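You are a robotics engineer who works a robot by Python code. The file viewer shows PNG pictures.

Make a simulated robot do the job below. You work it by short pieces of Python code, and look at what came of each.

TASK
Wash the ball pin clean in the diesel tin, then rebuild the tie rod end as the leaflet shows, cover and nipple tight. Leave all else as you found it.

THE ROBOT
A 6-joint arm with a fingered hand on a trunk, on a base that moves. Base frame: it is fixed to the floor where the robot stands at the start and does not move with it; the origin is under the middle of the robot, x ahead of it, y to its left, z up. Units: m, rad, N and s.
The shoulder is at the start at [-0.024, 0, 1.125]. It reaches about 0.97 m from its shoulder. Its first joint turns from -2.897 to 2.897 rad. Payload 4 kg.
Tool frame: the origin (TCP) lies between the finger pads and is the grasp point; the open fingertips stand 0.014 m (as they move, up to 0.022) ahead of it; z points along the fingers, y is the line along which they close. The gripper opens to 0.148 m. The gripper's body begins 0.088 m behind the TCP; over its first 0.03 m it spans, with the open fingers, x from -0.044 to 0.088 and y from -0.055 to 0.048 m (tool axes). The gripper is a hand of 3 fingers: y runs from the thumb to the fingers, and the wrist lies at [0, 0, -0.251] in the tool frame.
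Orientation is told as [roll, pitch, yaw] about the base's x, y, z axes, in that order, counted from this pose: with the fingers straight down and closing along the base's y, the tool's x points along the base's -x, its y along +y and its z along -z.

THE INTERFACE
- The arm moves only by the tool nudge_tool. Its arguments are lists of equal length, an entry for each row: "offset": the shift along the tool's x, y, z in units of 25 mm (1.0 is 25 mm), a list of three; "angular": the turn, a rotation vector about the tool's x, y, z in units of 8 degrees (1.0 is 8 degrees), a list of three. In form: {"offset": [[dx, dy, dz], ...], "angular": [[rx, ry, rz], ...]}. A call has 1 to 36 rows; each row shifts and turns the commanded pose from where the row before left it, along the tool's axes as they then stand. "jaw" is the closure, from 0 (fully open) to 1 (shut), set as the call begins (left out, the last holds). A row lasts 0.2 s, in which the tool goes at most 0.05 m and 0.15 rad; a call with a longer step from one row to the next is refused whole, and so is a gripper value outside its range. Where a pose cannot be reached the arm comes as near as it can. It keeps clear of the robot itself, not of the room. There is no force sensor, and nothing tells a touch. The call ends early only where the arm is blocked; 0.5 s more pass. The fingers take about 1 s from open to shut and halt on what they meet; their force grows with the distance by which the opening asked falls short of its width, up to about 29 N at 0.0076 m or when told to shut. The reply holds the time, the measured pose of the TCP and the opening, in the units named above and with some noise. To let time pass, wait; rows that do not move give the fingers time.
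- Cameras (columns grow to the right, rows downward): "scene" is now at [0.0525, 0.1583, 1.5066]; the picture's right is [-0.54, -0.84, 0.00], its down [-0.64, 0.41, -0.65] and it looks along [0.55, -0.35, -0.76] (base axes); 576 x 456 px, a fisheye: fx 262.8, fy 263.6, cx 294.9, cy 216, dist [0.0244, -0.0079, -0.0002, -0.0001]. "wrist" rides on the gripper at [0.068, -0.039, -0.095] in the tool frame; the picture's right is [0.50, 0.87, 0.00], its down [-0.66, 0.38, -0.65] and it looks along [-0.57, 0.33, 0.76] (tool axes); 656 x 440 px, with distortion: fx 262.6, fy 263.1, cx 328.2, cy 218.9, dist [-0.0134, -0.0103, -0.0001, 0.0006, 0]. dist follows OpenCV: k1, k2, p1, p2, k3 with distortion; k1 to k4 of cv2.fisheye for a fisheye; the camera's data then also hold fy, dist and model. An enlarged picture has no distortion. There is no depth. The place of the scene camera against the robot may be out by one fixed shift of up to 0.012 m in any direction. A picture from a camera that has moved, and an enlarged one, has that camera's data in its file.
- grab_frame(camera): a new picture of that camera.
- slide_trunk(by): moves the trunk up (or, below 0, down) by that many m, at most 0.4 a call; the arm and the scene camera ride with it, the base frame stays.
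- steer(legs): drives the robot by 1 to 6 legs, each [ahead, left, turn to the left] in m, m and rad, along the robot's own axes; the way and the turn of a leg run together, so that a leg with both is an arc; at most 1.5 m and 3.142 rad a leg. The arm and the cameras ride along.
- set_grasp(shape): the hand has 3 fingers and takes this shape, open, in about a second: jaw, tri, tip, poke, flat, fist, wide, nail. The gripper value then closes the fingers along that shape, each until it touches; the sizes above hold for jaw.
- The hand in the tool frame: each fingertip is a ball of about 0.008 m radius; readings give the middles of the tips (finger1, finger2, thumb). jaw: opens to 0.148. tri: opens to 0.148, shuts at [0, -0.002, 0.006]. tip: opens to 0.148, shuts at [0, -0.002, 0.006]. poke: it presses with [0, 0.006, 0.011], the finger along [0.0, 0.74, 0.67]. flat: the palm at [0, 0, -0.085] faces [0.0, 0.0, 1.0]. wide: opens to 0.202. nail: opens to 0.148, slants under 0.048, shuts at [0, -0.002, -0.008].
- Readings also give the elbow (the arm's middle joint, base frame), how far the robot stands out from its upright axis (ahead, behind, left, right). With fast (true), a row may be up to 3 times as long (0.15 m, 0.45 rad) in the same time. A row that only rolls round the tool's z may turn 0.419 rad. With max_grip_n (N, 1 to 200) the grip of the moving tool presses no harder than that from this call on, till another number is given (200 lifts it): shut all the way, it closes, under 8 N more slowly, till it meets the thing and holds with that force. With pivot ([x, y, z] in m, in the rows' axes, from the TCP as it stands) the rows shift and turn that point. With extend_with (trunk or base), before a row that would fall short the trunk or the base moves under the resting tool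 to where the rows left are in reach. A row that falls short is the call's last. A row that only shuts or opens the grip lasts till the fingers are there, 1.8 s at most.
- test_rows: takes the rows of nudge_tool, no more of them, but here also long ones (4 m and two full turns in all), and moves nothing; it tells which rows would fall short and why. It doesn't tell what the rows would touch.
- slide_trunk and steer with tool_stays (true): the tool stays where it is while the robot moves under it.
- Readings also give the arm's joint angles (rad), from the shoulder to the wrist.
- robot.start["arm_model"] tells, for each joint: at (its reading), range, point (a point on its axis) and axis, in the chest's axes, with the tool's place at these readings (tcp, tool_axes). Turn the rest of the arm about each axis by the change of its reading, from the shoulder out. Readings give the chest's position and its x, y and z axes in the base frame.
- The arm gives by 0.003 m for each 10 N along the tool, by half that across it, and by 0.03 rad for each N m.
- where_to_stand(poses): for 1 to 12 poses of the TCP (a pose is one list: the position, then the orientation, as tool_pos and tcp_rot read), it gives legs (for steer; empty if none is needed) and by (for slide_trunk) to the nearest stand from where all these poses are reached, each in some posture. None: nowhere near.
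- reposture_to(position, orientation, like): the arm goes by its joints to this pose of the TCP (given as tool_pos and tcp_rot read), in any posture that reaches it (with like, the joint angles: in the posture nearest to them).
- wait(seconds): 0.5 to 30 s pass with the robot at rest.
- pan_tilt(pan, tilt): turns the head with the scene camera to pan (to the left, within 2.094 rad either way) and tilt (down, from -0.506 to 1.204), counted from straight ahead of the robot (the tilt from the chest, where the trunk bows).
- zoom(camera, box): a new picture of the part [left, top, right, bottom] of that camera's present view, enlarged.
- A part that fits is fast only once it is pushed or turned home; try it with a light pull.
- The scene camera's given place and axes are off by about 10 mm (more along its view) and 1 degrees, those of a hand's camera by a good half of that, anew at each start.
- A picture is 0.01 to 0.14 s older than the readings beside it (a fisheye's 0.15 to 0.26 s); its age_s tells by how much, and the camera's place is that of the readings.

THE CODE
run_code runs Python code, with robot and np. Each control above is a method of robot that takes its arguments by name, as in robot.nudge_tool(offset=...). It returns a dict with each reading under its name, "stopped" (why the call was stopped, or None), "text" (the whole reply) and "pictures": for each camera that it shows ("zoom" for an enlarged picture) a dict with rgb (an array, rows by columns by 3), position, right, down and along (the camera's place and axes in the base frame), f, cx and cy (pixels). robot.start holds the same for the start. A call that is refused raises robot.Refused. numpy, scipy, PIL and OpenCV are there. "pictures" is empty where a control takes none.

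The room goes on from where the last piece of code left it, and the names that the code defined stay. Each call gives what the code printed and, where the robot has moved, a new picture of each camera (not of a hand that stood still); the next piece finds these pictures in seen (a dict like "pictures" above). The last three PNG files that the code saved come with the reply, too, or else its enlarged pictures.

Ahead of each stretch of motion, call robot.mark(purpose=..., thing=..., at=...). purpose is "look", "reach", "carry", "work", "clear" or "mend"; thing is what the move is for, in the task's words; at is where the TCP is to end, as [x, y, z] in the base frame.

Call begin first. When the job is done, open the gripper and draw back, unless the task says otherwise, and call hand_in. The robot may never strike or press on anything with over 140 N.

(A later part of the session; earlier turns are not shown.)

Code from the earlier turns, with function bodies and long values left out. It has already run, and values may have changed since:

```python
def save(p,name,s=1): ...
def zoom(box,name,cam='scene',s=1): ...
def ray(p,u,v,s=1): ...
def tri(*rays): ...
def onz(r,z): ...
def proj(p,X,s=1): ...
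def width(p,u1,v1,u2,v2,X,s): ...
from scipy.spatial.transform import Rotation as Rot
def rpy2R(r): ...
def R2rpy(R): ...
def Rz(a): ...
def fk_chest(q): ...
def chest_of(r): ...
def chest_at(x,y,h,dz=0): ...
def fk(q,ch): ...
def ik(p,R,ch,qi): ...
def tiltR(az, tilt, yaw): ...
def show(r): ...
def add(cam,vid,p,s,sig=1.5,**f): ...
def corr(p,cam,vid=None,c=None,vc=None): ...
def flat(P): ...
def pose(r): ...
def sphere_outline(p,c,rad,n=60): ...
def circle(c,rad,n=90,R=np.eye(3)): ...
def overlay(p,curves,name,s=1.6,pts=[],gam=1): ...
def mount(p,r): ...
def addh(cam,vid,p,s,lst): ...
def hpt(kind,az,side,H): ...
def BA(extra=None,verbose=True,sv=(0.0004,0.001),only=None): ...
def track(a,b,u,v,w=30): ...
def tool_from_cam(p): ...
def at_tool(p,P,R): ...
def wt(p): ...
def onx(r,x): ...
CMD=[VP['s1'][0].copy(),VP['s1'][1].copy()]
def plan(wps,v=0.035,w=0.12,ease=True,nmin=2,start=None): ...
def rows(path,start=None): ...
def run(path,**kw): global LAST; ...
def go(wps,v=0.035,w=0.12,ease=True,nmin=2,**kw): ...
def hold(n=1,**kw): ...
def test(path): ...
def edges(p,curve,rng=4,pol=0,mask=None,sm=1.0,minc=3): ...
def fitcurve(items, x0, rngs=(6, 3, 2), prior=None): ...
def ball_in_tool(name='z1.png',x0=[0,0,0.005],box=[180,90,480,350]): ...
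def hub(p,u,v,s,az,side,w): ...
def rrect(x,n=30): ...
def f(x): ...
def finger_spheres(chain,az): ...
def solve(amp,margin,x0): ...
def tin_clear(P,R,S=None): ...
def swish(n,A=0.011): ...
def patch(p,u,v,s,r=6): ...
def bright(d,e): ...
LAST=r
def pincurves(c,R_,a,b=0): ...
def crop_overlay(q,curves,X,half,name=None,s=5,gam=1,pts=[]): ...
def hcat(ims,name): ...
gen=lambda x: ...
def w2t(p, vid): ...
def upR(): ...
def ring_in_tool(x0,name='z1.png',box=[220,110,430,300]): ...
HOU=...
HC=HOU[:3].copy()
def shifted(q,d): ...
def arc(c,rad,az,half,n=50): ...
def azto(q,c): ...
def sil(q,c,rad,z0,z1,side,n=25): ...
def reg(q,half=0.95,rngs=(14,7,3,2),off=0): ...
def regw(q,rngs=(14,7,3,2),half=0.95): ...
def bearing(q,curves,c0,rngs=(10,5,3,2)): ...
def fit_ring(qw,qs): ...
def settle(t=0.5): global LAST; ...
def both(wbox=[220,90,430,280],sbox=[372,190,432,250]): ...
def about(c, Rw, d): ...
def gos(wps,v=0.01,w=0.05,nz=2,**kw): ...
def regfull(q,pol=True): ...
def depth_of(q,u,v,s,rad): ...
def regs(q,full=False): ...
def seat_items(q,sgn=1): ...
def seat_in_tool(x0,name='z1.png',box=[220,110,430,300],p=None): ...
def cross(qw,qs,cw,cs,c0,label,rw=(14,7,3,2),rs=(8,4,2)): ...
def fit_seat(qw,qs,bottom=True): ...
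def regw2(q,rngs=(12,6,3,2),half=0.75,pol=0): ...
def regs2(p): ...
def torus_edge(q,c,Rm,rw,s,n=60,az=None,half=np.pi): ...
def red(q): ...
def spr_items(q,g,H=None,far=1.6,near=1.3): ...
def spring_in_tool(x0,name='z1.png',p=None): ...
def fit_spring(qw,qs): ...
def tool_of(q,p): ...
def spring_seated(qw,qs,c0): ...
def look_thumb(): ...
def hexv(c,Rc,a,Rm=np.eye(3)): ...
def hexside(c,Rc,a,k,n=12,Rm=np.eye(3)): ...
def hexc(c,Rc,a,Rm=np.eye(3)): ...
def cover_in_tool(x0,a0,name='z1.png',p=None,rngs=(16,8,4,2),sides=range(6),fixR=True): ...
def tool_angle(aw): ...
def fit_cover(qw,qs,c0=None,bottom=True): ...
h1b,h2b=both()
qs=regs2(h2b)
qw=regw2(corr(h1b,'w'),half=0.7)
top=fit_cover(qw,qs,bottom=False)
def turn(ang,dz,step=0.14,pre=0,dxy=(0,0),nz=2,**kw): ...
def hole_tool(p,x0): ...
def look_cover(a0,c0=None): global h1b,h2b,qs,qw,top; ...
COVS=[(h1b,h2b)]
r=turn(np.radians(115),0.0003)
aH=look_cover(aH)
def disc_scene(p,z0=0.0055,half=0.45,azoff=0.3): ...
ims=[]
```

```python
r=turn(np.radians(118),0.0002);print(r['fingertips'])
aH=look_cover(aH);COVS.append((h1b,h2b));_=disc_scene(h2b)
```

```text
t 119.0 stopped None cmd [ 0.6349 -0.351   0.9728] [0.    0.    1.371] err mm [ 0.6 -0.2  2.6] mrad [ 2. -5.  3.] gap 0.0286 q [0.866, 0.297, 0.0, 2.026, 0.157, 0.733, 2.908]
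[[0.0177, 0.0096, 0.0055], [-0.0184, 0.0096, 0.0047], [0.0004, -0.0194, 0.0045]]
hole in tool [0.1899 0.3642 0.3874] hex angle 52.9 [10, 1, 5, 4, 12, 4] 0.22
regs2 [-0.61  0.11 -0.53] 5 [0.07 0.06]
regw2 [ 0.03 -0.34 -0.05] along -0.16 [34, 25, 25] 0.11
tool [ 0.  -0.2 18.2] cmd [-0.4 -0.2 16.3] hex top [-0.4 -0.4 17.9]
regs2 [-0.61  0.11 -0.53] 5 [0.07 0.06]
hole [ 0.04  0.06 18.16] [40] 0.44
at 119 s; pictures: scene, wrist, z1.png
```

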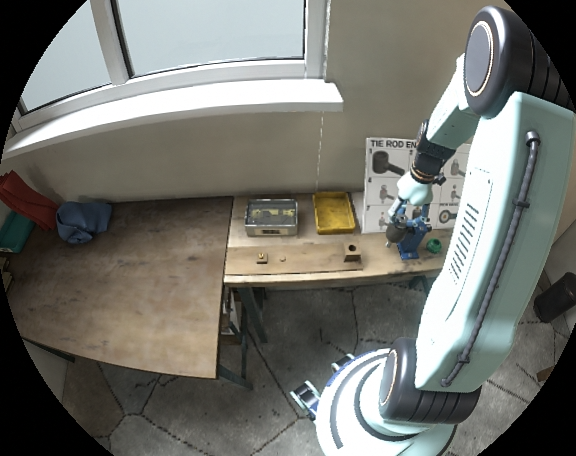

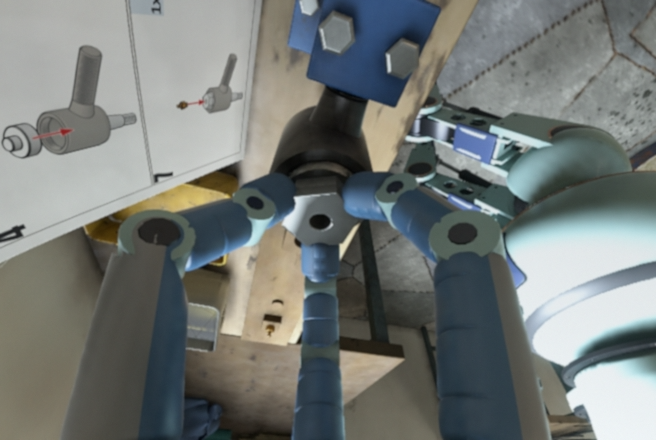

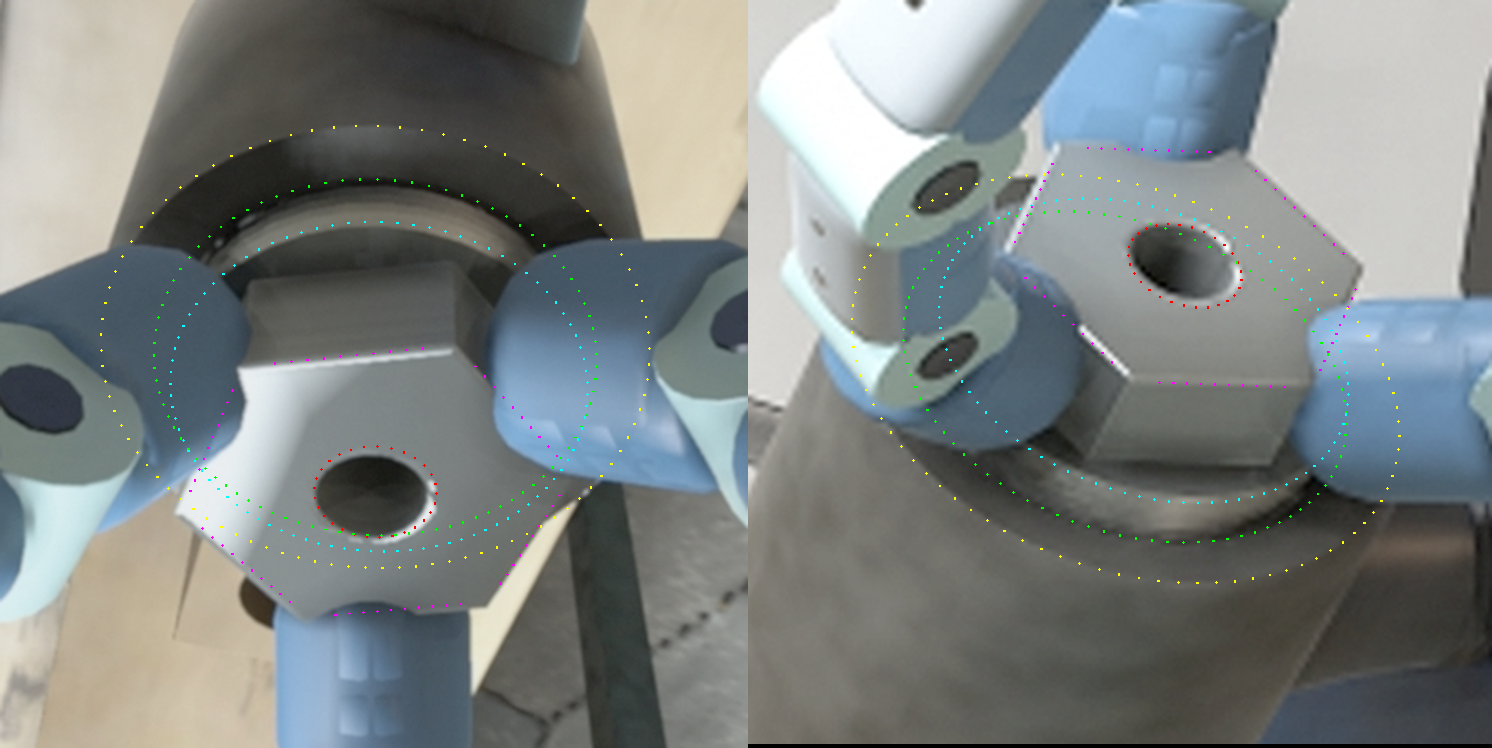

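```python
def regrip(back,zc,jaw_open=0.69,grip=200,relax=0.0025):
    if relax: run([(CMD[0]+[0,0,relax],CMD[1].copy())])
    P1=np.r_[CMD[0][:2],zc];Ra=CMD[1].copy();n=int(np.ceil(back/0.38))
    path=[(CMD[0].copy(),Ra),(P1,Ra)]+[(P1,Rz(back*i/n)@Ra) for i in range(1,n+1)]
    off,ang=rows(path)
    for i in range(2,len(path)): off[i]=[0.,0.,0.];ang[i]=[0.,0.,ang[i][2]]
    global LAST
    LAST=robot.nudge_tool(offset=off,angular=ang,jaw=jaw_open);CMD[0],CMD[1]=path[-1][0].copy(),path[-1][1].copy()
    print('back',LAST['stopped'],LAST['time'],LAST['joint angles'],(np.array(LAST['tool_pos'])-CMD[0])*1000,LAST['finger_gap'])
regrip(np.radians(304),HC[2]+0.0203)
settle()
aH=look_cover(np.radians(57))
```

```text
t 119.6 stopped None cmd [ 0.6349 -0.351   0.9753] [0.    0.    1.371] err mm [ 0.7 -0.3  0.3] mrad [ 4. -4.  2.] gap 0.0282 q [0.864, 0.298, 0.0, 2.025, 0.155, 0.735, 2.909]
back None 123.9 [0.864, 0.297, 0.0, 2.021, 0.155, 0.742, -2.393] [ 2.3051  0.4896 -0.3165] 0.0474
settled err mm [ 2.2  0.5 -0.4] gap 0.0474
hole in tool [0.235  0.4493 1.5991] hex angle 56.6 [12, 10, 3, 12, 12, 12] 0.44
regs2 [-0.6   0.2  -0.53] 5 [0.06 0.08]
regw2 [ 1.3  -0.18 -0.31] along 0.66 [40, 13, 24] 0.07
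tool [ 0.6 -0.  19.8] cmd [-0.4 -0.2 20.3] hex top [ 0.2  0.3 18.2]
at 124 s; pictures: scene, wrist, z1.png
```

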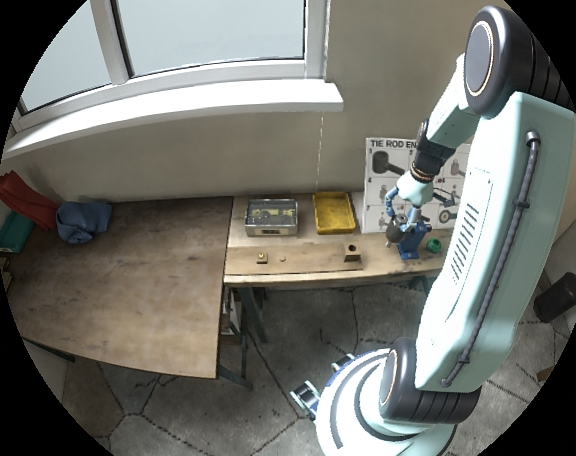

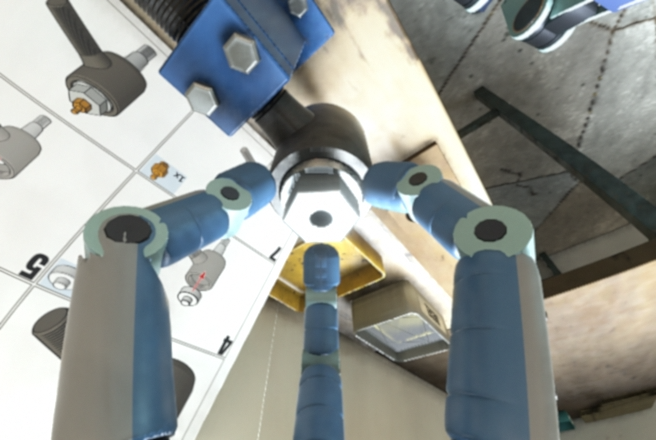

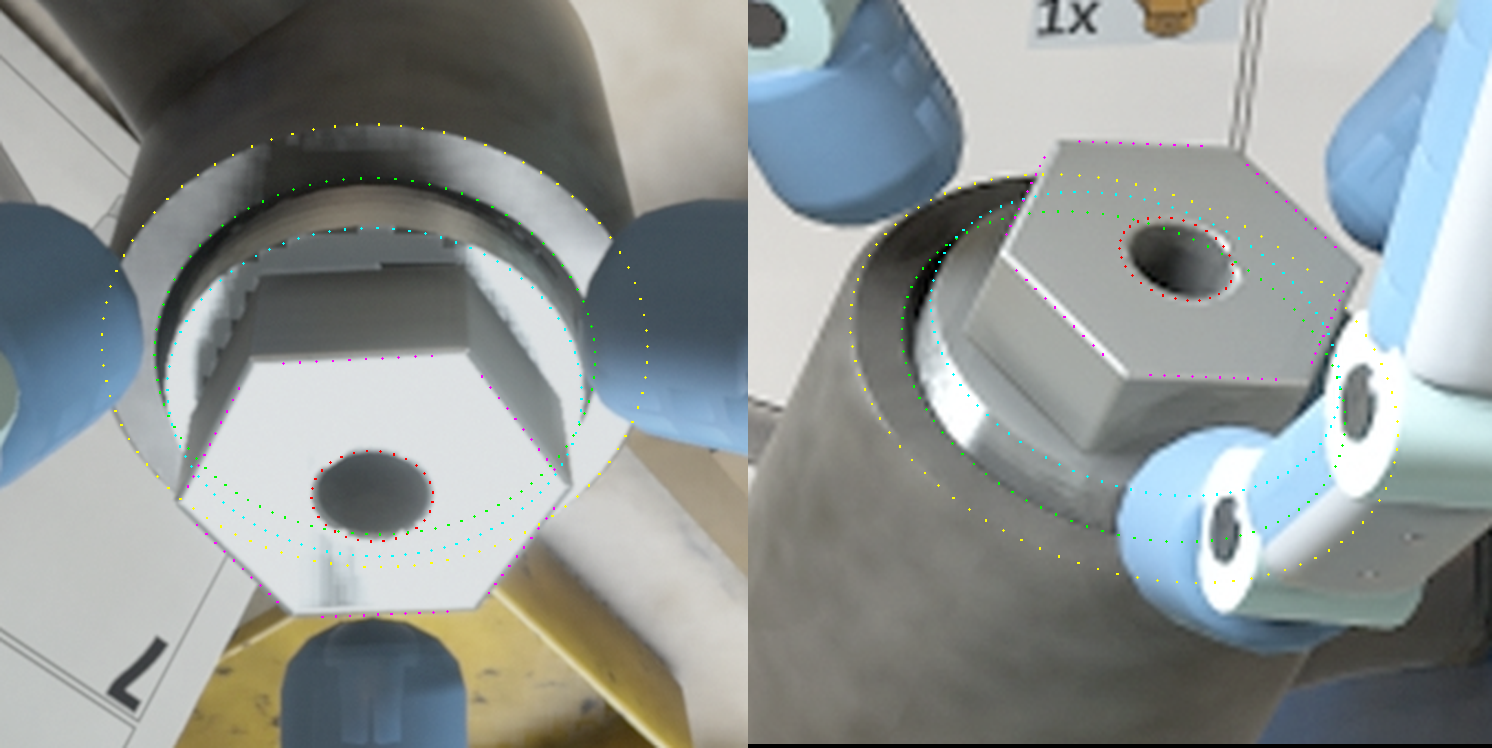

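```python
r=hold(1,jaw=1.0);print(r['fingertips'])
def world_hex(p,a0):
    qs=regs2(p);c=HC+[0,0,ZH]
    best=None
    for a in np.radians(np.arange(0,60,10)):
        try: x,n,e=fitcurve([(qs,(lambda x,k=k:hexside(HC+[0,0,x[1]],0.0181,x[0],k,12)),0,None) for k in range(6)],[a,ZH],rngs=(4,2),prior=lambda x:(x[1]-ZH)/0.0003)
        except Exception: continue
        E=sum(len(edges(qs,hexside(HC+[0,0,x[1]],0.0181,x[0],k,12),1.5)) for k in range(6))
        if best is None or E>best[0]: best=(E,x)
    return np.degrees(best[1][0])%60,best[0]
for i in range(3):
    r=turn(np.radians(75 if i==0 else 75),0.0004,pre=0.0008 if i==0 else 0,nz=1);print(r['fingertips'])
    a1=look_cover(aH);_,x=disc_scene(h2b);ZH=x[2]
    lag=np.degrees(aH-a1);aH=a1
    print('---- lag change',lag)
    if lag>5 or r['stopped'] or r['finger_gap']>0.0298: break
```

```text
t 125.7 stopped None cmd [ 0.6349 -0.351   0.9768] [0.    0.    0.394] err mm [ 0.8 -0.2 -0.9] mrad [ 4. -4. -7.] gap 0.0291 q [0.864, 0.297, 0.0, 2.023, 0.154, 0.74, -2.388]
[[0.019, 0.0093, 0.0051], [-0.0178, 0.0112, 0.0055], [-0.0008, -0.0202, 0.005]]
t 128.3 stopped None cmd [ 0.6349 -0.351   0.9756] [ 0.     0.    -0.915] err mm [ 1.   1.3 -1.2] mrad [ 0. -4. -3.] gap 0.03 q [0.864, 0.297, 0.0, 2.028, 0.152, 0.731, -1.08]
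[[0.0179, 0.01, 0.0048], [-0.0178, 0.0112, 0.0055], [-0.0008, -0.0202, 0.005]]
hole in tool [0.2377 0.4544 1.2144] hex angle 56.8 [11, 8, 12, 3, 11, 4] 0.36
regs2 [-0.56  0.19 -0.49] 5 [0.06 0.08]
regw2 [ 0.65  1.02 -0.31] along 0.34 [20, 15, 25] 0.19
tool [-0.8 -0.7 19.2] cmd [-0.4 -0.2 19.1] hex top [-0.6 -0.2 18. ]
regs2 [-0.56  0.19 -0.49] 5 [0.06 0.08]
hole [ 0.01  0.01 17.84] [40] 0.43
---- lag change -0.2343775242435857
at 128 s; pictures: scene, wrist, z1.png
```

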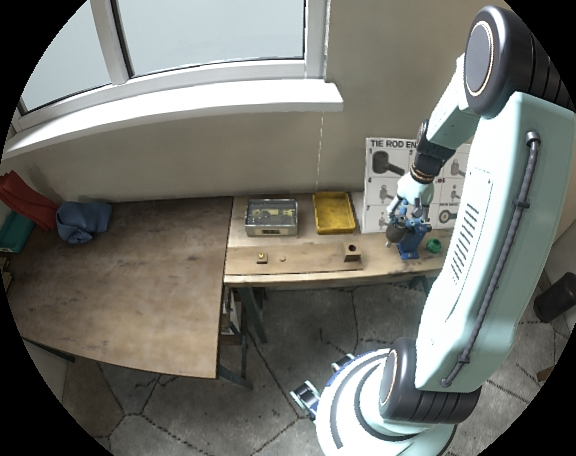

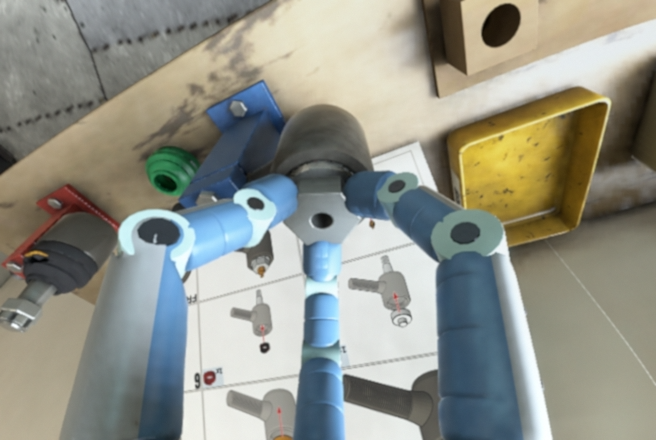

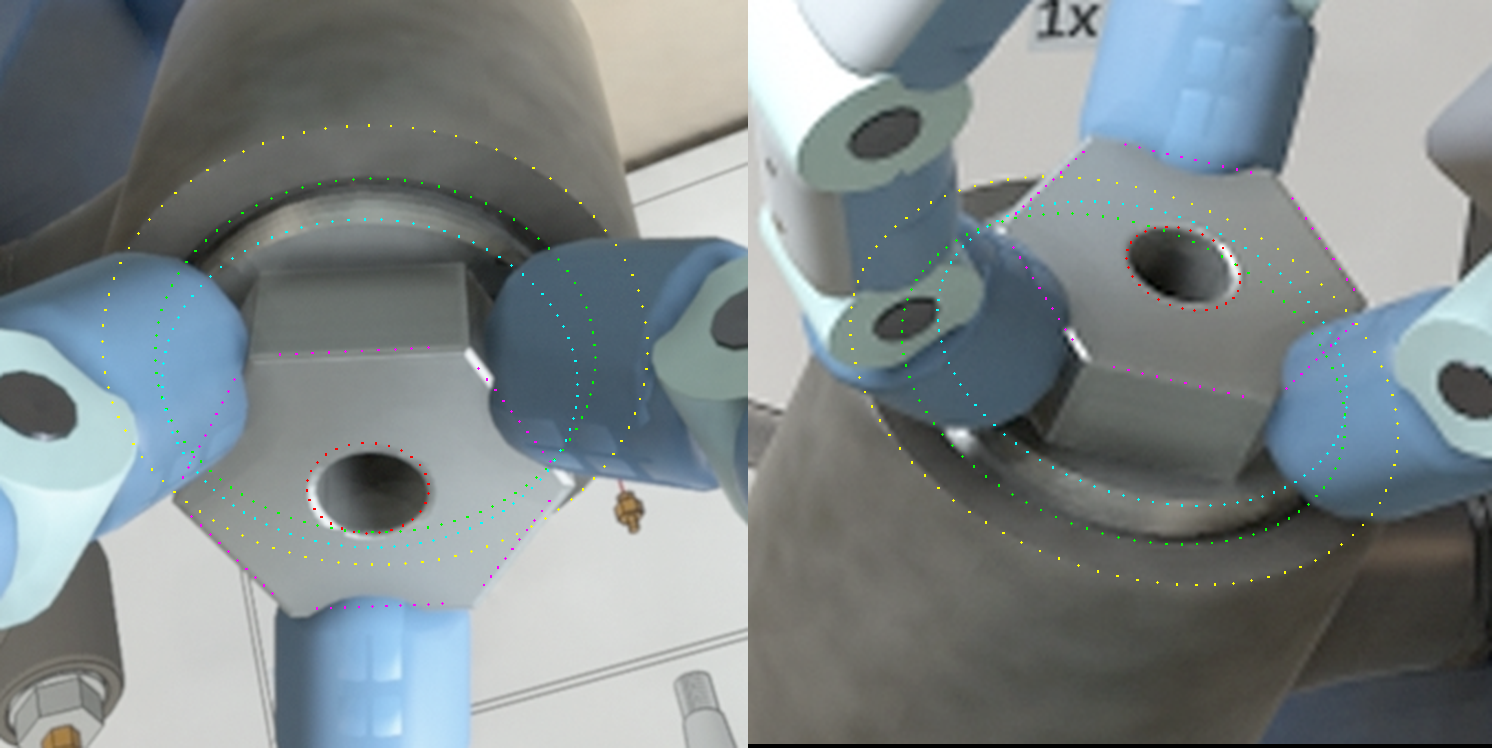

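```python
for i in range(3):
    r=turn(np.radians(76),0.0004,nz=1);print(r['fingertips'])
    a1=look_cover(aH);_,x=disc_scene(h2b);ZH=x[2]
    lag=np.degrees(aH-a1);aH=a1
    print('---- lag change',lag)
    if abs(lag)>4 or r['stopped'] or r['finger_gap']>0.0312: break
```

```text
t 130.7 stopped None cmd [ 0.6349 -0.351   0.9752] [ 0.     0.    -2.242] err mm [ 1.2  1.4 -0.8] mrad [-4.  5. -2.] gap 0.0301 q [0.86, 0.3, 0.0, 2.021, 0.143, 0.742, 0.255]
[[0.0191, 0.0107, 0.0052], [-0.0182, 0.0098, 0.005], [0.0004, -0.0211, 0.0046]]
hole in tool [0.1704 0.3272 0.9965] hex angle 56.8 [12, 3, 0, 6, 12, 3] 0.16
regs2 [-0.61  0.11 -0.53] 5 [0.08 0.12]
regw2 [1.44 0.12 1.15] along -1.17 [50, 25, 25] 0.22
tool [-0.5 -0.9 17.4] cmd [-0.4 -0.2 18.7] hex top [-0.1 -1.  16.4]
regs2 [-0.61  0.11 -0.53] 5 [0.08 0.12]
hole [ 0.   0.  18.5] [0] 0.0
---- lag change -0.010764601753349277
t 133.0 stopped None cmd [ 0.6349 -0.351   0.9748] [0.    0.    2.715] err mm [ 1.2  1.8 -0.7] mrad [-3.  0. -3.] gap 0.0301 q [0.86, 0.298, 0.0, 2.025, 0.145, 0.737, 1.581]
[[0.0183, 0.0102, 0.0047], [-0.0182, 0.0098, 0.005], [0.0004, -0.0211, 0.0046]]
hole in tool [0.0144 0.0279 0.7486] hex angle 57.2 [11, 7, 10, 5, 12, 2] 0.33
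regs2 [-0.55  0.19 -0.48] 5 [0.04 0.1 ]
regw2 [ 1.45 -1.35  0.05] along -0.9 [41, 25, 24] 0.09
tool [-0.7  0.1 17.5] cmd [-0.4 -0.2 18.3] hex top [-0.7  0.1 16.8]
regs2 [-0.55  0.19 -0.48] 5 [0.04 0.1 ]
hole [-0.01 -0.01 17.22] [40] 0.52
---- lag change -0.3876513468676809
t 135.3 stopped None cmd [ 0.6349 -0.351   0.9744] [0.    0.    1.389] err mm [0.3 1.  0.2] mrad [ 4.  0. -4.] gap 0.03 q [0.864, 0.302, 0.0, 2.023, 0.155, 0.74, 2.897]
[[0.0183, 0.0102, 0.0047], [-0.0182, 0.0098, 0.005], [0.0003, -0.02, 0.0051]]
hole in tool [0.0396 0.0766 0.4131] hex angle 57.5 [10, 3, 4, 6, 12, 3] 0.22
regs2 [-0.55  0.19 -0.48] 5 [0.06 0.1 ]
regw2 [ 0.37 -0.36  1.06] along -1.12 [31, 25, 25] 0.14
tool [ 0.2  0.2 17.9] cmd [-0.4 -0.2 17.9] hex top [ 0.1  0.2 17.5]
regs2 [-0.55  0.19 -0.48] 5 [0.06 0.1 ]
hole [ 0.03  0.04 16.98] [40] 0.47
---- lag change -0.316304297136047
at 135 s; pictures: scene, wrist, z1.png
```

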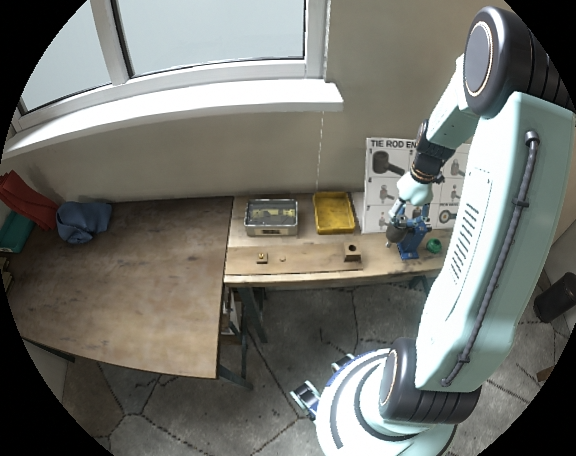

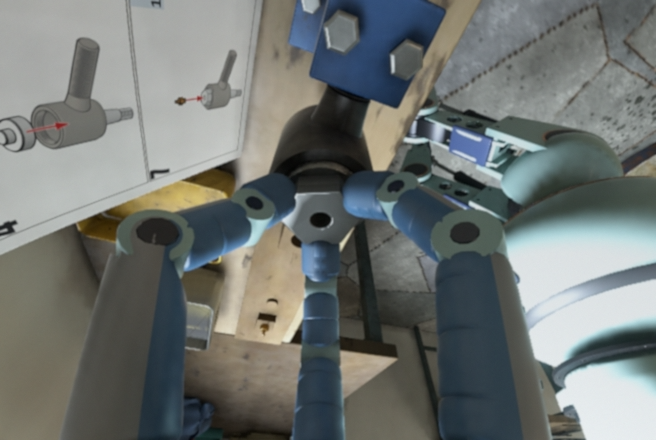

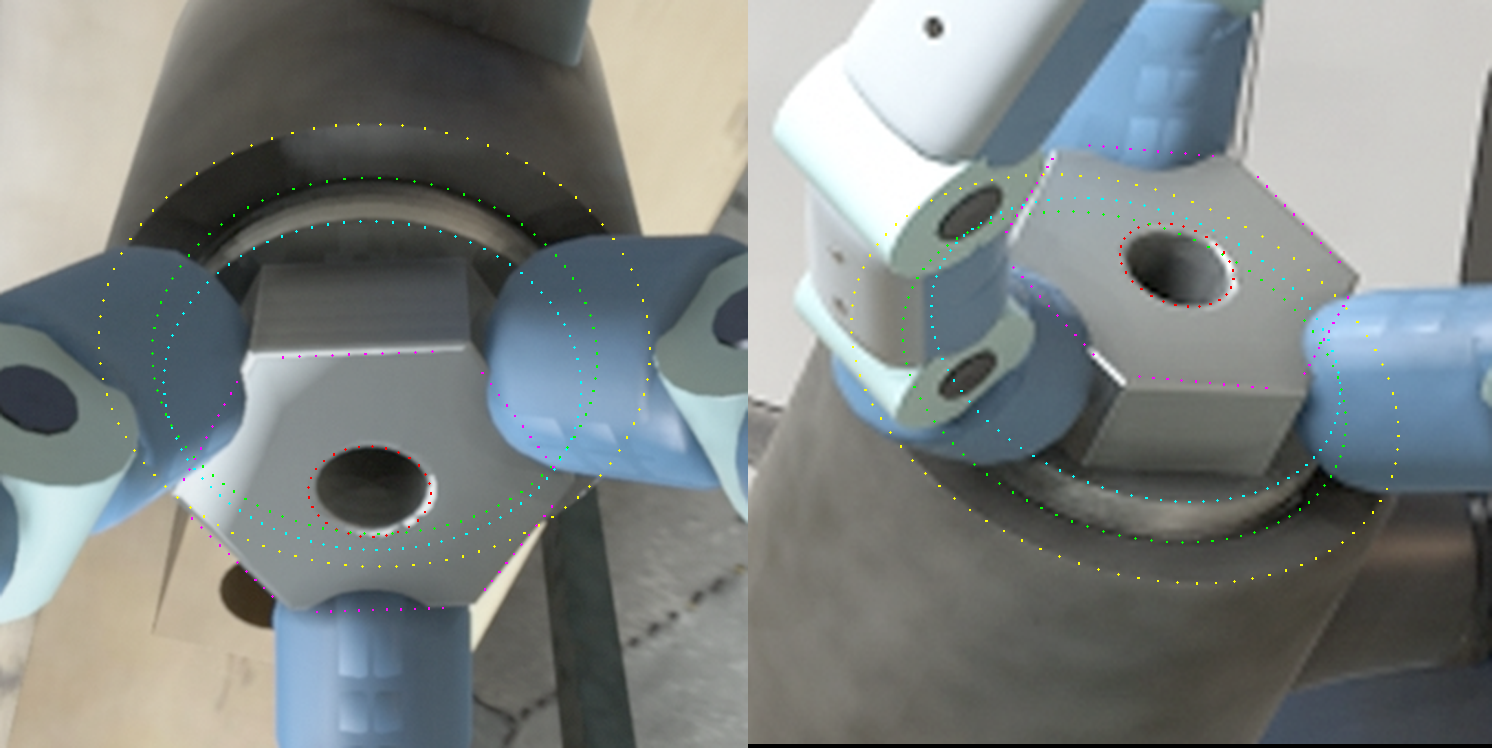

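```python
TURNED=333+303
def turn_fast(ang,dz,step=0.26):
    global LAST
    n=int(np.ceil(ang/step));Ra=CMD[1].copy();P0=CMD[0].copy();a1=0.12
    path=[(P0+[0,0,-dz],Rz(-a1)@Ra)]+[(P0+[0,0,-dz],Rz(-a1-(ang-a1)*i/n)@Ra) for i in range(1,n+1)];path.append(path[-1])
    off,an=rows(path)
    for i in range(1,len(path)): off[i]=[0.,0.,0.];an[i]=[0.,0.,an[i][2]]
    LAST=r=robot.nudge_tool(offset=off,angular=an);CMD[0],CMD[1]=path[-1][0].copy(),path[-1][1].copy()
    P,R=pose(r);print('t',r['time'],r['stopped'],'err',((P-CMD[0])*1000).round(1),'mrad',(Rot.from_matrix(R@CMD[1].T).as_rotvec()*1000).round(0),'gap',r['finger_gap'],'q7',r['joint angles'][6],r['fingertips']);return r
def stroke(stages=(100,100,100)):
    global aH,ZH,TURNED
    regrip(np.radians(300),HC[2]+ZH+0.0021,relax=0)
    r=hold(1,jaw=1.0);print(r['fingertips'])
    for i,a in enumerate(stages):
        r=turn_fast(np.radians(a),0.0004+(0.0006 if i==0 else 0));TURNED+=a
        a1=look_cover(aH);_,x=disc_scene(h2b)
        if x[2]!=0.0185: ZH=x[2]
        lag=np.degrees(aH-a1);aH=a1
        print('---- lag change',round(lag,1),'turned',TURNED)
        if abs(lag)>4 or r['stopped'] or r['finger_gap']>0.0312: return True
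    return False
def disc_scene(p):
    qs=regs2(p);a=azto(qs,HC)
    try:
        x,n,e=fitcurve([(qs,lambda x:circle(HC+[x[0],x[1],x[2]],0.0052,40),1,None)],[0,0,ZH-0.0004],rngs=(4,3,2),prior=lambda x:((x[:2]@[np.cos(a),np.sin(a)])/0.00001))
    except Exception: n=[0]
    if n[0]<30: print('hole hidden');return qs,np.array([0,0,0.0185])
    print('hole',(x*1000).round(2),n,round(e,2));return qs,x
tight=stroke();print(tight)
```

```text
back None 139.5 [0.862, 0.298, 0.0, 2.018, 0.15, 0.747, -2.335] [ 2.7051 -0.5104  1.5008] 0.0469
t 140.8 stopped None cmd [ 0.6349 -0.351   0.9756] [0.    0.    0.341] err mm [ 2.3 -0.2  1. ] mrad [ 1.  3. -5.] gap 0.0284 q [0.862, 0.298, 0.0, 2.019, 0.15, 0.745, -2.33]
[[0.0194, 0.0096, 0.0067], [-0.0187, 0.0102, 0.0048], [-0.0005, -0.0206, 0.0045]]
t 142.9 None err [ 2.1 -0.4  1.6] mrad [-3.  0. -2.] gap 0.0296 q7 -0.586 [[0.0178, 0.01, 0.0052], [-0.0187, 0.0102, 0.0048], [-0.0005, -0.0206, 0.0045]]
hole in tool [0.1171 0.2256 2.4772] hex angle 57.2 [11, 3, 11, 2, 12, 4] 0.33
regs2 [-0.62  0.28 -0.54] 5 [0.05 0.09]
regw2 [ 1.11 -0.25  0.98] along -0.28 [28, 25, 24] 0.12
tool [ 0.7 -0.8 17.9] cmd [-0.4 -0.2 18.1] hex top [ 0.9 -0.7 15.5]
regs2 [-0.62  0.28 -0.54] 5 [0.05 0.09]
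hole [-0.03 -0.04 16.52] [40] 0.53
---- lag change 0.3 turned 736
t 145.1 None err [ 0.9  0.4 -0.2] mrad [ 3. -3. -8.] gap 0.0297 q7 1.157 [[0.0178, 0.01, 0.0052], [-0.0187, 0.0102, 0.0048], [-0.0005, -0.0206, 0.0045]]
hole in tool [-0.0388 -0.0756  2.1183] hex angle 55.8 [12, 5, 6, 3, 12, 4] 0.53
regs2 [-0.55  0.28 -0.48] 5 [0.06 0.13]
regw2 [ 2.22 -1.83  1.44] along -1.9 [43, 25, 22] 0.1
tool [-0.7 -0.5 17.4] cmd [-0.4 -0.2 17.7] hex top [-0.7 -0.4 15.3]
regs2 [-0.55  0.28 -0.48] 5 [0.06 0.13]
hole [-0.01 -0.02 16.1 ] [40] 0.51
---- lag change 1.4 turned 836
t 147.1 None err [ 1.1  0.7 -0.2] mrad [-1.  1. -3.] gap 0.0294 q7 2.904 [[0.0176, 0.0109, 0.0052], [-0.0187, 0.0102, 0.0048], [-0.0003, -0.0206, 0.0042]]
hole in tool [0.0294 0.0569 1.6122] hex angle 55.4 [12, 2, 7, 5, 11, 4] 0.85
regs2 [-0.43  0.22 -0.38] 5 [0.07 0.11]
regw2 [ 1.72 -0.89 -0.25] along -0.64 [33, 25, 25] 0.09
tool [-0.   0.3 17.6] cmd [-0.4 -0.2 17.3] hex top [-0.1  0.2 16. ]
regs2 [-0.43  0.22 -0.38] 5 [0.07 0.11]
hole [ 0.02  0.02 15.6 ] [40] 0.49
---- lag change 0.4 turned 936
False
at 147 s; pictures: scene, wrist, z1.png
```

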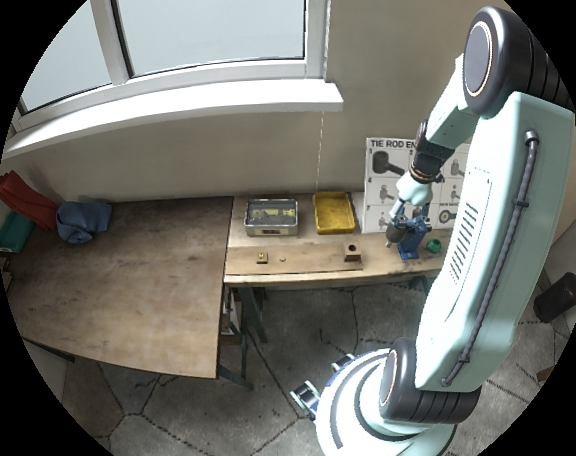

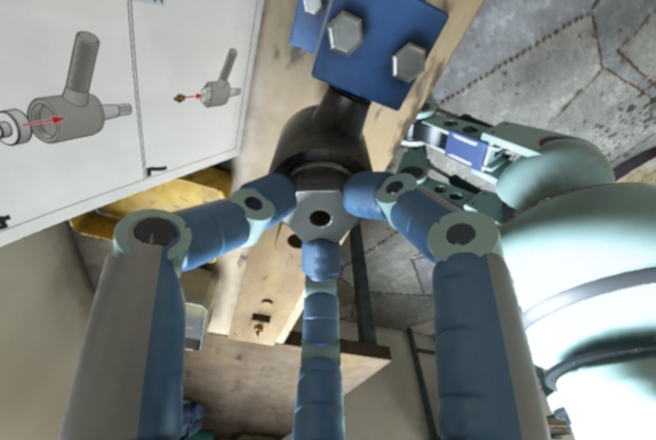

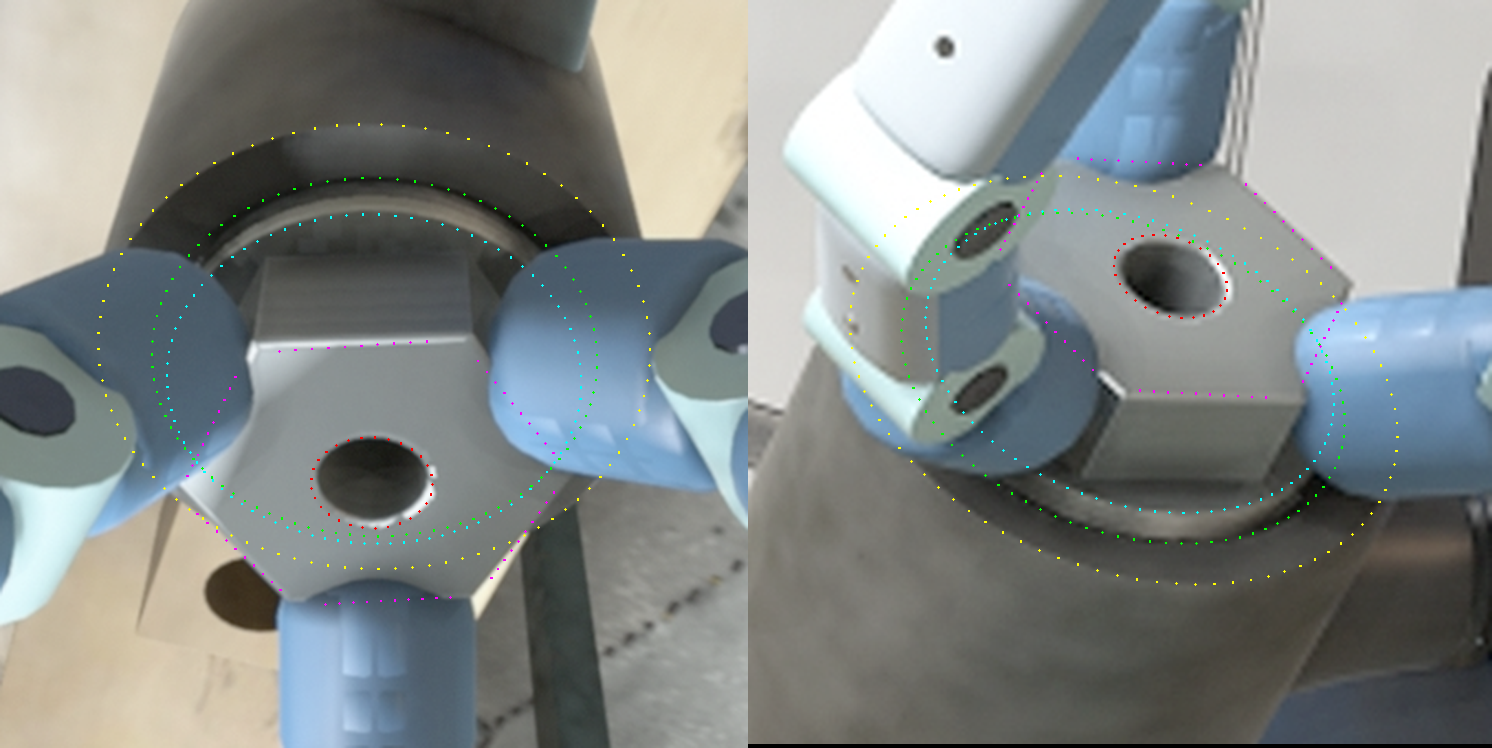

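```python
CMD_fix=None
def stroke(stages=(100,100,100),dzc=0.0014):
    global aH,ZH,TURNED
    regrip(np.radians(300),HC[2]+ZH+dzc,relax=0)
    r=hold(1,jaw=1.0);print(r['fingertips'])
    for i,a in enumerate(stages):
        r=turn_fast(np.radians(a),0.0004+(0.0003 if i==0 else 0));TURNED+=a
        a1=look_cover(aH);_,x=disc_scene(h2b)
        if x[2]!=0.0185: ZH=x[2]
        lag=np.degrees(aH-a1);aH=a1
        print('---- lag change',round(lag,1),'turned',TURNED)
        if abs(lag)>4 or r['stopped'] or r['finger_gap']>0.0312: return True
    return False
tight=stroke();print(tight)
```

```text
back None 151.4 [0.864, 0.3, 0.0, 2.023, 0.152, 0.738, -2.34] [ 1.1051 -0.0104  0.68  ] 0.0469
t 153.1 stopped None cmd [ 0.6349 -0.351   0.9735] [0.    0.    0.341] err mm [-0.1 -0.5  0.8] mrad [ 2. -0. -2.] gap 0.0279 q [0.864, 0.302, 0.0, 2.023, 0.152, 0.737, -2.337]
[[0.0185, 0.0112, 0.0052], [-0.0192, 0.0112, 0.0054], [0.0007, -0.0206, 0.0052]]
t 155.3 None err [1.7 1.5 1.2] mrad [ 4.  1. -5.] gap 0.0279 q7 -0.586 [[0.0181, 0.0096, 0.0055], [-0.0179, 0.0111, 0.0053], [0.0007, -0.0206, 0.0052]]
hole in tool [0.3453 0.6556 0.7881] hex angle 57.1 [11, 3, 11, 2, 10, 2] 0.56
regs2 [-0.55  0.26 -0.48] 5 [0.05 0.11]
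regw2 [-1.46  0.31  1.11] along -1.57 [22, 25, 23] 0.23
tool [-0.1 -0.5 15.8] cmd [-0.4 -0.2 16.3] hex top [ 0.5 -0.1 15. ]
regs2 [-0.55  0.26 -0.48] 5 [0.05 0.11]
hole [-0.01 -0.01 15.32] [40] 0.47
---- lag change -1.6 turned 1036
t 157.3 None err [0.5 1.3 2.2] mrad [-3. -2. -4.] gap 0.028 q7 1.164 [[0.0181, 0.0096, 0.0055], [-0.0179, 0.0111, 0.0053], [0.0007, -0.0206, 0.0052]]
hole in tool [0.4002 0.7574 0.8595] hex angle 56.0 [11, 4, 6, 1, 12, 5] 0.38
regs2 [-0.6   0.2  -0.53] 5 [0.09 0.08]
regw2 [ 1.98 -0.83  1.67] along -2.18 [44, 25, 22] 0.1
tool [-0.6  0.6 15.6] cmd [-0.4 -0.2 15.9] hex top [-0.2 -0.1 14.8]
regs2 [-0.6   0.2  -0.53] 5 [0.09 0.08]
hole [ 0.01  0.01 14.82] [40] 0.44
---- lag change 1.1 turned 1136
t 159.4 None err [0.7 0.1 2.1] mrad [-3. -1. -5.] gap 0.028 q7 2.909 [[0.0181, 0.0096, 0.0055], [-0.0182, 0.0096, 0.0049], [0.0007, -0.0206, 0.0052]]
hole in tool [0.1748 0.3355 0.6619] hex angle 58.9 [10, 2, 11, 2, 12, 3] 0.48
regs2 [-0.55  0.19 -0.48] 5 [0.08 0.1 ]
regw2 [ 1.54 -0.54  0.46] along -0.96 [35, 25, 25] 0.15
tool [ 0.4  0.  15.7] cmd [-0.4 -0.2 15.5] hex top [ 0.1 -0.1 15.1]
regs2 [-0.55  0.19 -0.48] 5 [0.08 0.1 ]
hole [ 0.03  0.04 14.42] [40] 0.49
---- lag change -2.9 turned 1236
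False
at 159 s; pictures: scene, wrist, z1.png
```

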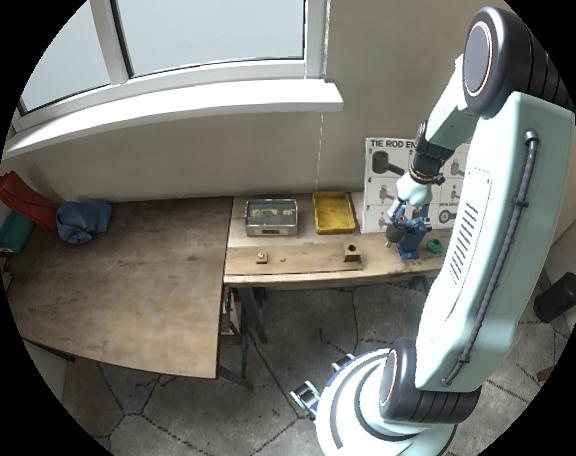

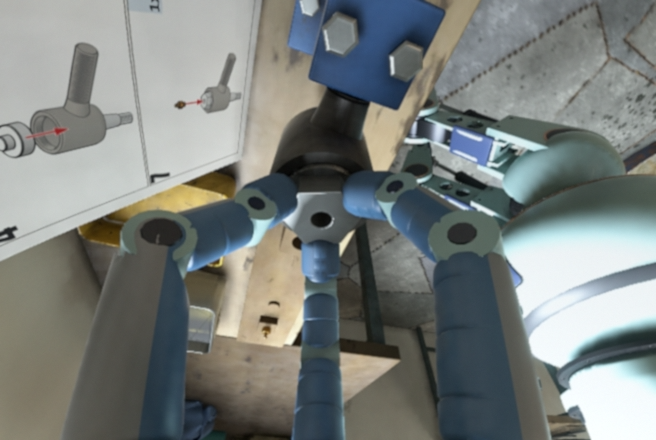

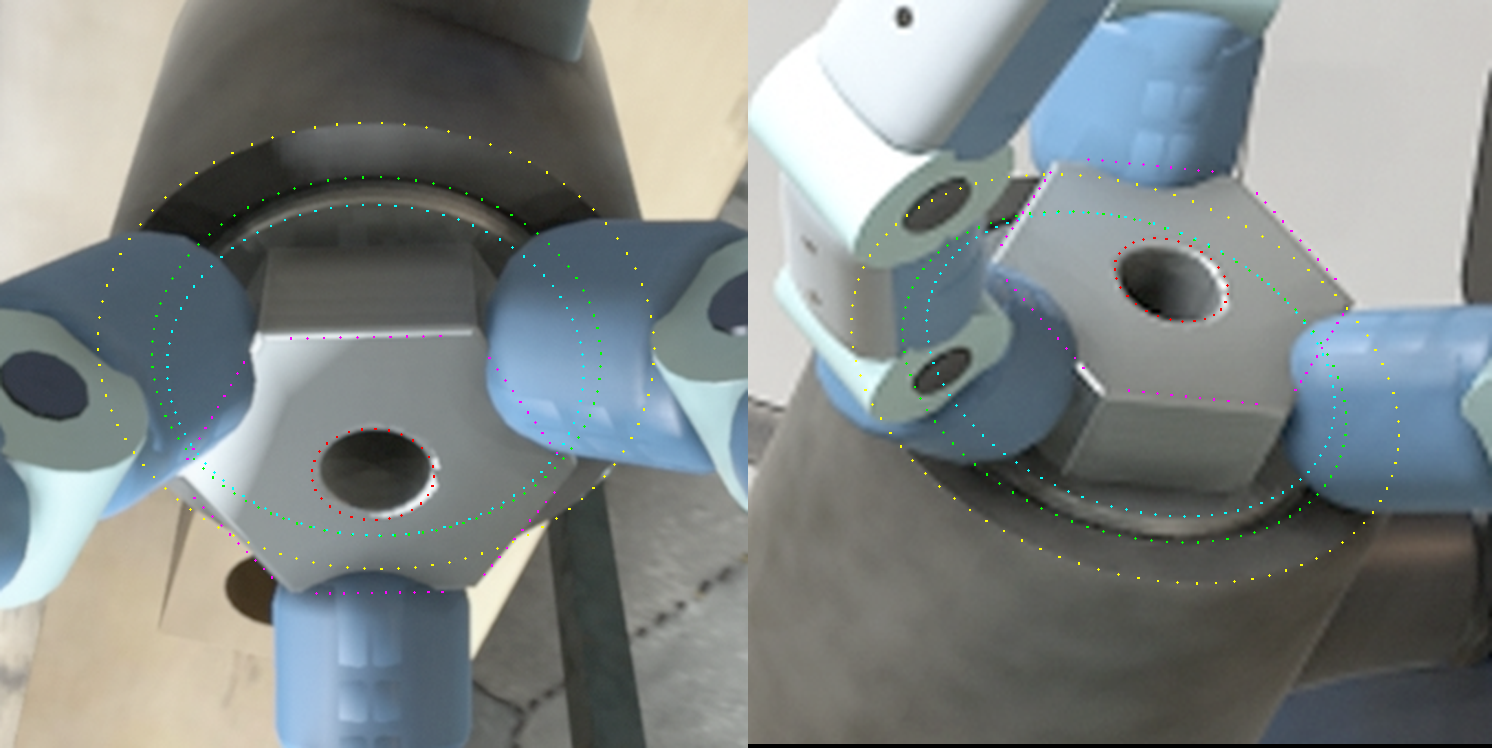

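```python
def stroke(stages=(75,75,75,75),dzc=0.0017):
    global aH,ZH,TURNED
    regrip(np.radians(300),HC[2]+ZH+dzc,relax=0)
    r=hold(1,jaw=1.0);print(r['fingertips'])
    for i,a in enumerate(stages):
        r=turn_fast(np.radians(a),0.0003,step=0.22);TURNED+=a
        a1=look_cover(aH);_,x=disc_scene(h2b)
        if x[2]!=0.0185: ZH=x[2]
        lag=np.degrees(aH-a1);aH=a1
        print('---- lag change',round(lag,1),'turned',TURNED)
        e=Rot.from_matrix(pose(r)[1]@CMD[1].T).as_rotvec()[2]
        if abs(lag)>4.5 or r['stopped'] or r['finger_gap']>0.0312 or e>0.012: return True
    return False
tight=stroke();print(tight)
```

```text
back None 163.9 [0.862, 0.3, 0.0, 2.025, 0.152, 0.74, -2.34] [0.5051 0.9896 1.5622] 0.046
t 165.2 stopped None cmd [ 0.6349 -0.351   0.9726] [0.    0.    0.341] err mm [0.4 0.7 1.2] mrad [ 2.  3. -0.] gap 0.0278 q [0.862, 0.302, 0.0, 2.025, 0.152, 0.738, -2.337]
[[0.0179, 0.0096, 0.0048], [-0.0183, 0.0102, 0.0058], [-0.0004, -0.0204, 0.0045]]
t 167.2 None err [0.6 1.  1.2] mrad [-1. -4. -2.] gap 0.0273 q7 -1.026 [[0.0179, 0.0096, 0.0048], [-0.0183, 0.0102, 0.0058], [0.0004, -0.0201, 0.0049]]
hole in tool [0.0526 0.1018 1.5244] hex angle 61.5 [12, 3, 8, 1, 12, 0] 0.69
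regs2 [-0.54  0.1  -0.47] 5 [0.06 0.1 ]
regw2 [-0.37  0.69  0.16] along -0.53 [17, 18, 24] 0.14
tool [ 0.1  0.  15.9] cmd [-0.4 -0.2 15.8] hex top [ 0.2  0.1 14.4]
regs2 [-0.54  0.1  -0.47] 5 [0.06 0.1 ]
hole [ 0.02  0.02 14.1 ] [40] 0.44
---- lag change -2.6 turned 1311
t 169.0 None err [1.3 0.7 2.1] mrad [-4.  2. -1.] gap 0.0276 q7 0.29 [[0.0179, 0.0096, 0.0048], [-0.0183, 0.0102, 0.0058], [0.0004, -0.0201, 0.0049]]
hole in tool [-0.2536 -0.5006  2.7104] hex angle 58.6 [0, 3, 12, 2, 12, 3] 0.12
regs2 [-0.62  0.1  -0.54] 5 [0.09 0.09]
regw2 [ 1.46 -0.74  1.88] along -1.28 [50, 25, 24] 0.13
tool [-0.  -0.3 15.3] cmd [-0.4 -0.2 15.5] hex top [-0.6 -0.1 12.6]
regs2 [-0.62  0.1  -0.54] 5 [0.09 0.09]
hole hidden
---- lag change 2.9 turned 1386
t 171.0 None err [-1.1  1.6  0.6] mrad [ 0.  1. 21.] gap 0.0268 q7 1.567 [[0.0229, 0.0049, 0.0051], [-0.0106, 0.0147, 0.0049], [-0.0008, -0.0216, 0.0046]]
hole in tool [0.5097 0.9582 5.3881] hex angle 53.3 [2, 5, 6, 5, 6, 1] 0.54
regs2 [-0.55  0.01 -0.48] 5 [0.07 0.11]
regw2 [ 0.46 -0.74 -0.17] along -0.12 [48, 25, 15] 0.14
tool [-2.9  1.3 15.5] cmd [-0.4 -0.2 15.2] hex top [-2.8  0.2 10.1]
regs2 [-0.55  0.01 -0.48] 5 [0.07 0.11]
hole [ 0.01  0.01 13.58] [40] 0.55
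---- lag change 5.3 turned 1461
True
at 171 s; pictures: scene, wrist, z1.png
```

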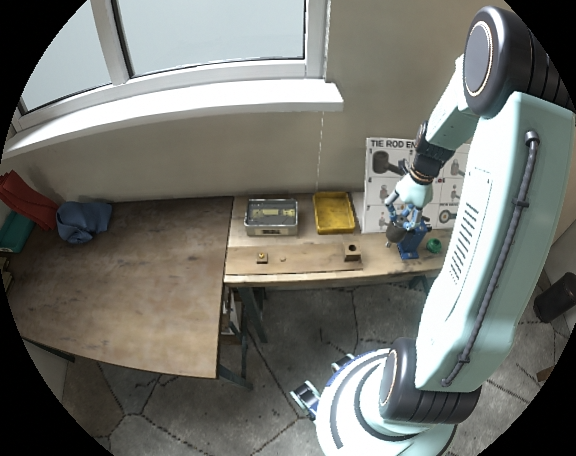

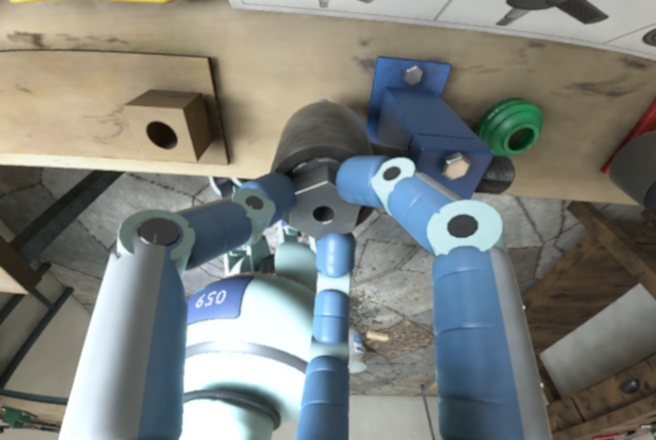

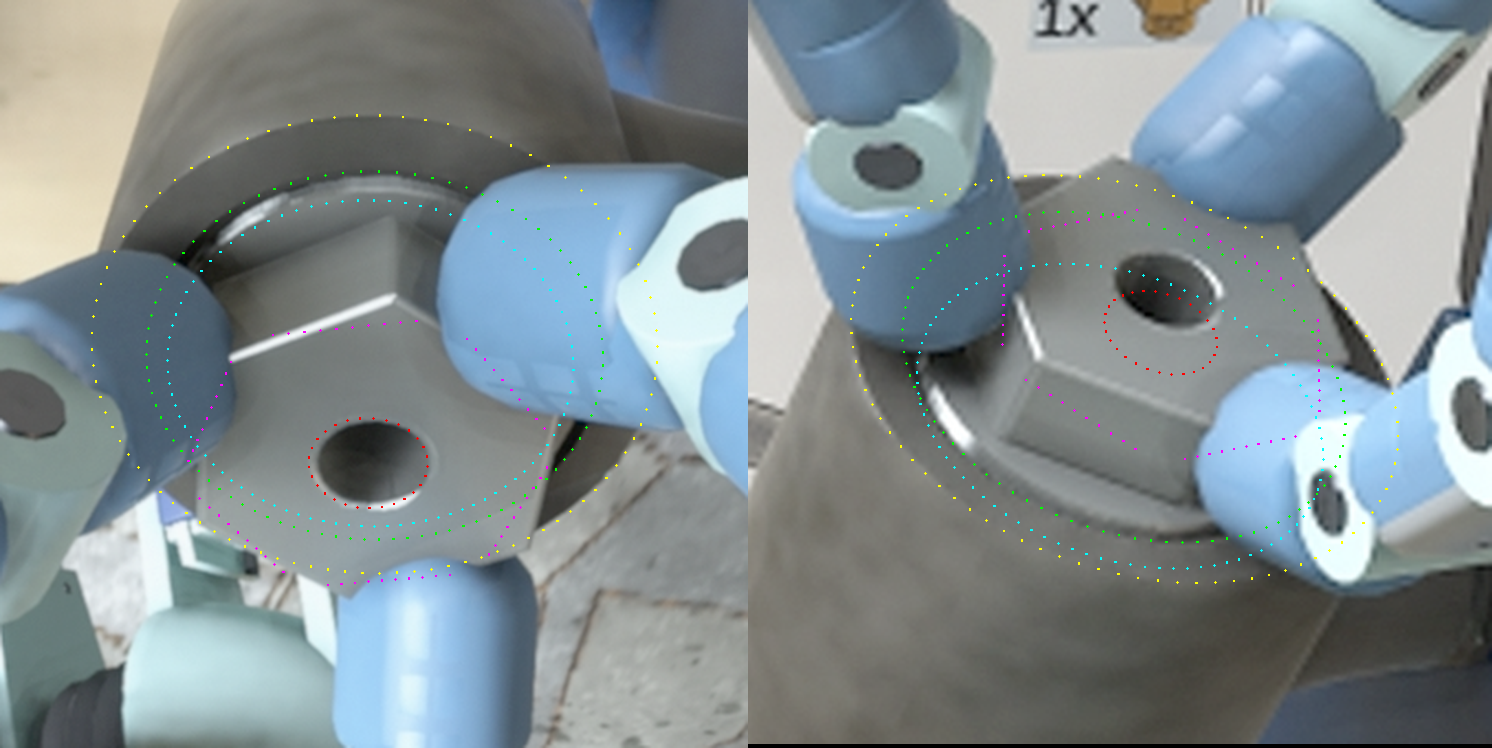

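```python
def hex_world(p,name=None,a0=None):
    qs=regs2(p);best=None
    for a in (np.radians(np.arange(0,60,6)) if a0 is None else [a0]):
        try: x,n,e=fitcurve([(qs,(lambda x,k=k:hexside(HC+[0,0,x[1]],0.0182,x[0],k,12)),0,None) for k in range(6)],[a,ZH],rngs=(3,2),prior=lambda x:(x[1]-ZH)/0.0002)
        except Exception: continue
        E=sum(len(edges(qs,hexside(HC+[0,0,x[1]],0.0182,x[0],k,12),1.25)) for k in range(6))
        if best is None or E>best[0]: best=(E,x)
    x=best[1];print('world hex angle',round(np.degrees(x[0])%60,1),'z',round(x[1]*1000,2),best[0])
    return x[0],crop_overlay(qs,[hexc(HC+[0,0,x[1]],0.0182,x[0])],HC+[0,0,0.01],85,s=4)
a_1,im1=hex_world(h2b)
r=turn(np.radians(12),0.0,step=0.07,nz=2);print(r['fingertips'])
h1b,h2b=both();a_2,im2=hex_world(h2b,a0=a_1);hcat([im1,im2],'z1.png');overlay(h1b,[],'z2.png',s=1.4)
```

```text
regs2 [-0.55  0.01 -0.48] 5 [0.07 0.11]
world hex angle 59.0 z 13.57 41
t 172.5 stopped None cmd [ 0.6349 -0.351   0.9717] [0.    0.    2.488] err mm [ 5.9 -2.4  0.9] mrad [1. 0. 9.] gap 0.0262 q [0.862, 0.307, 0.0, 2.016, 0.15, 0.735, 1.792]
[[0.0176, 0.0025, 0.0044], [-0.0139, 0.0176, 0.0063], [-0.0004, -0.0201, 0.005]]
regs2 [-0.56  0.11 -0.49] 5 [0.09 0.16]
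world hex angle 2.6 z 13.36 33
at 172 s; pictures: scene, wrist, z1.png, z2.png
```

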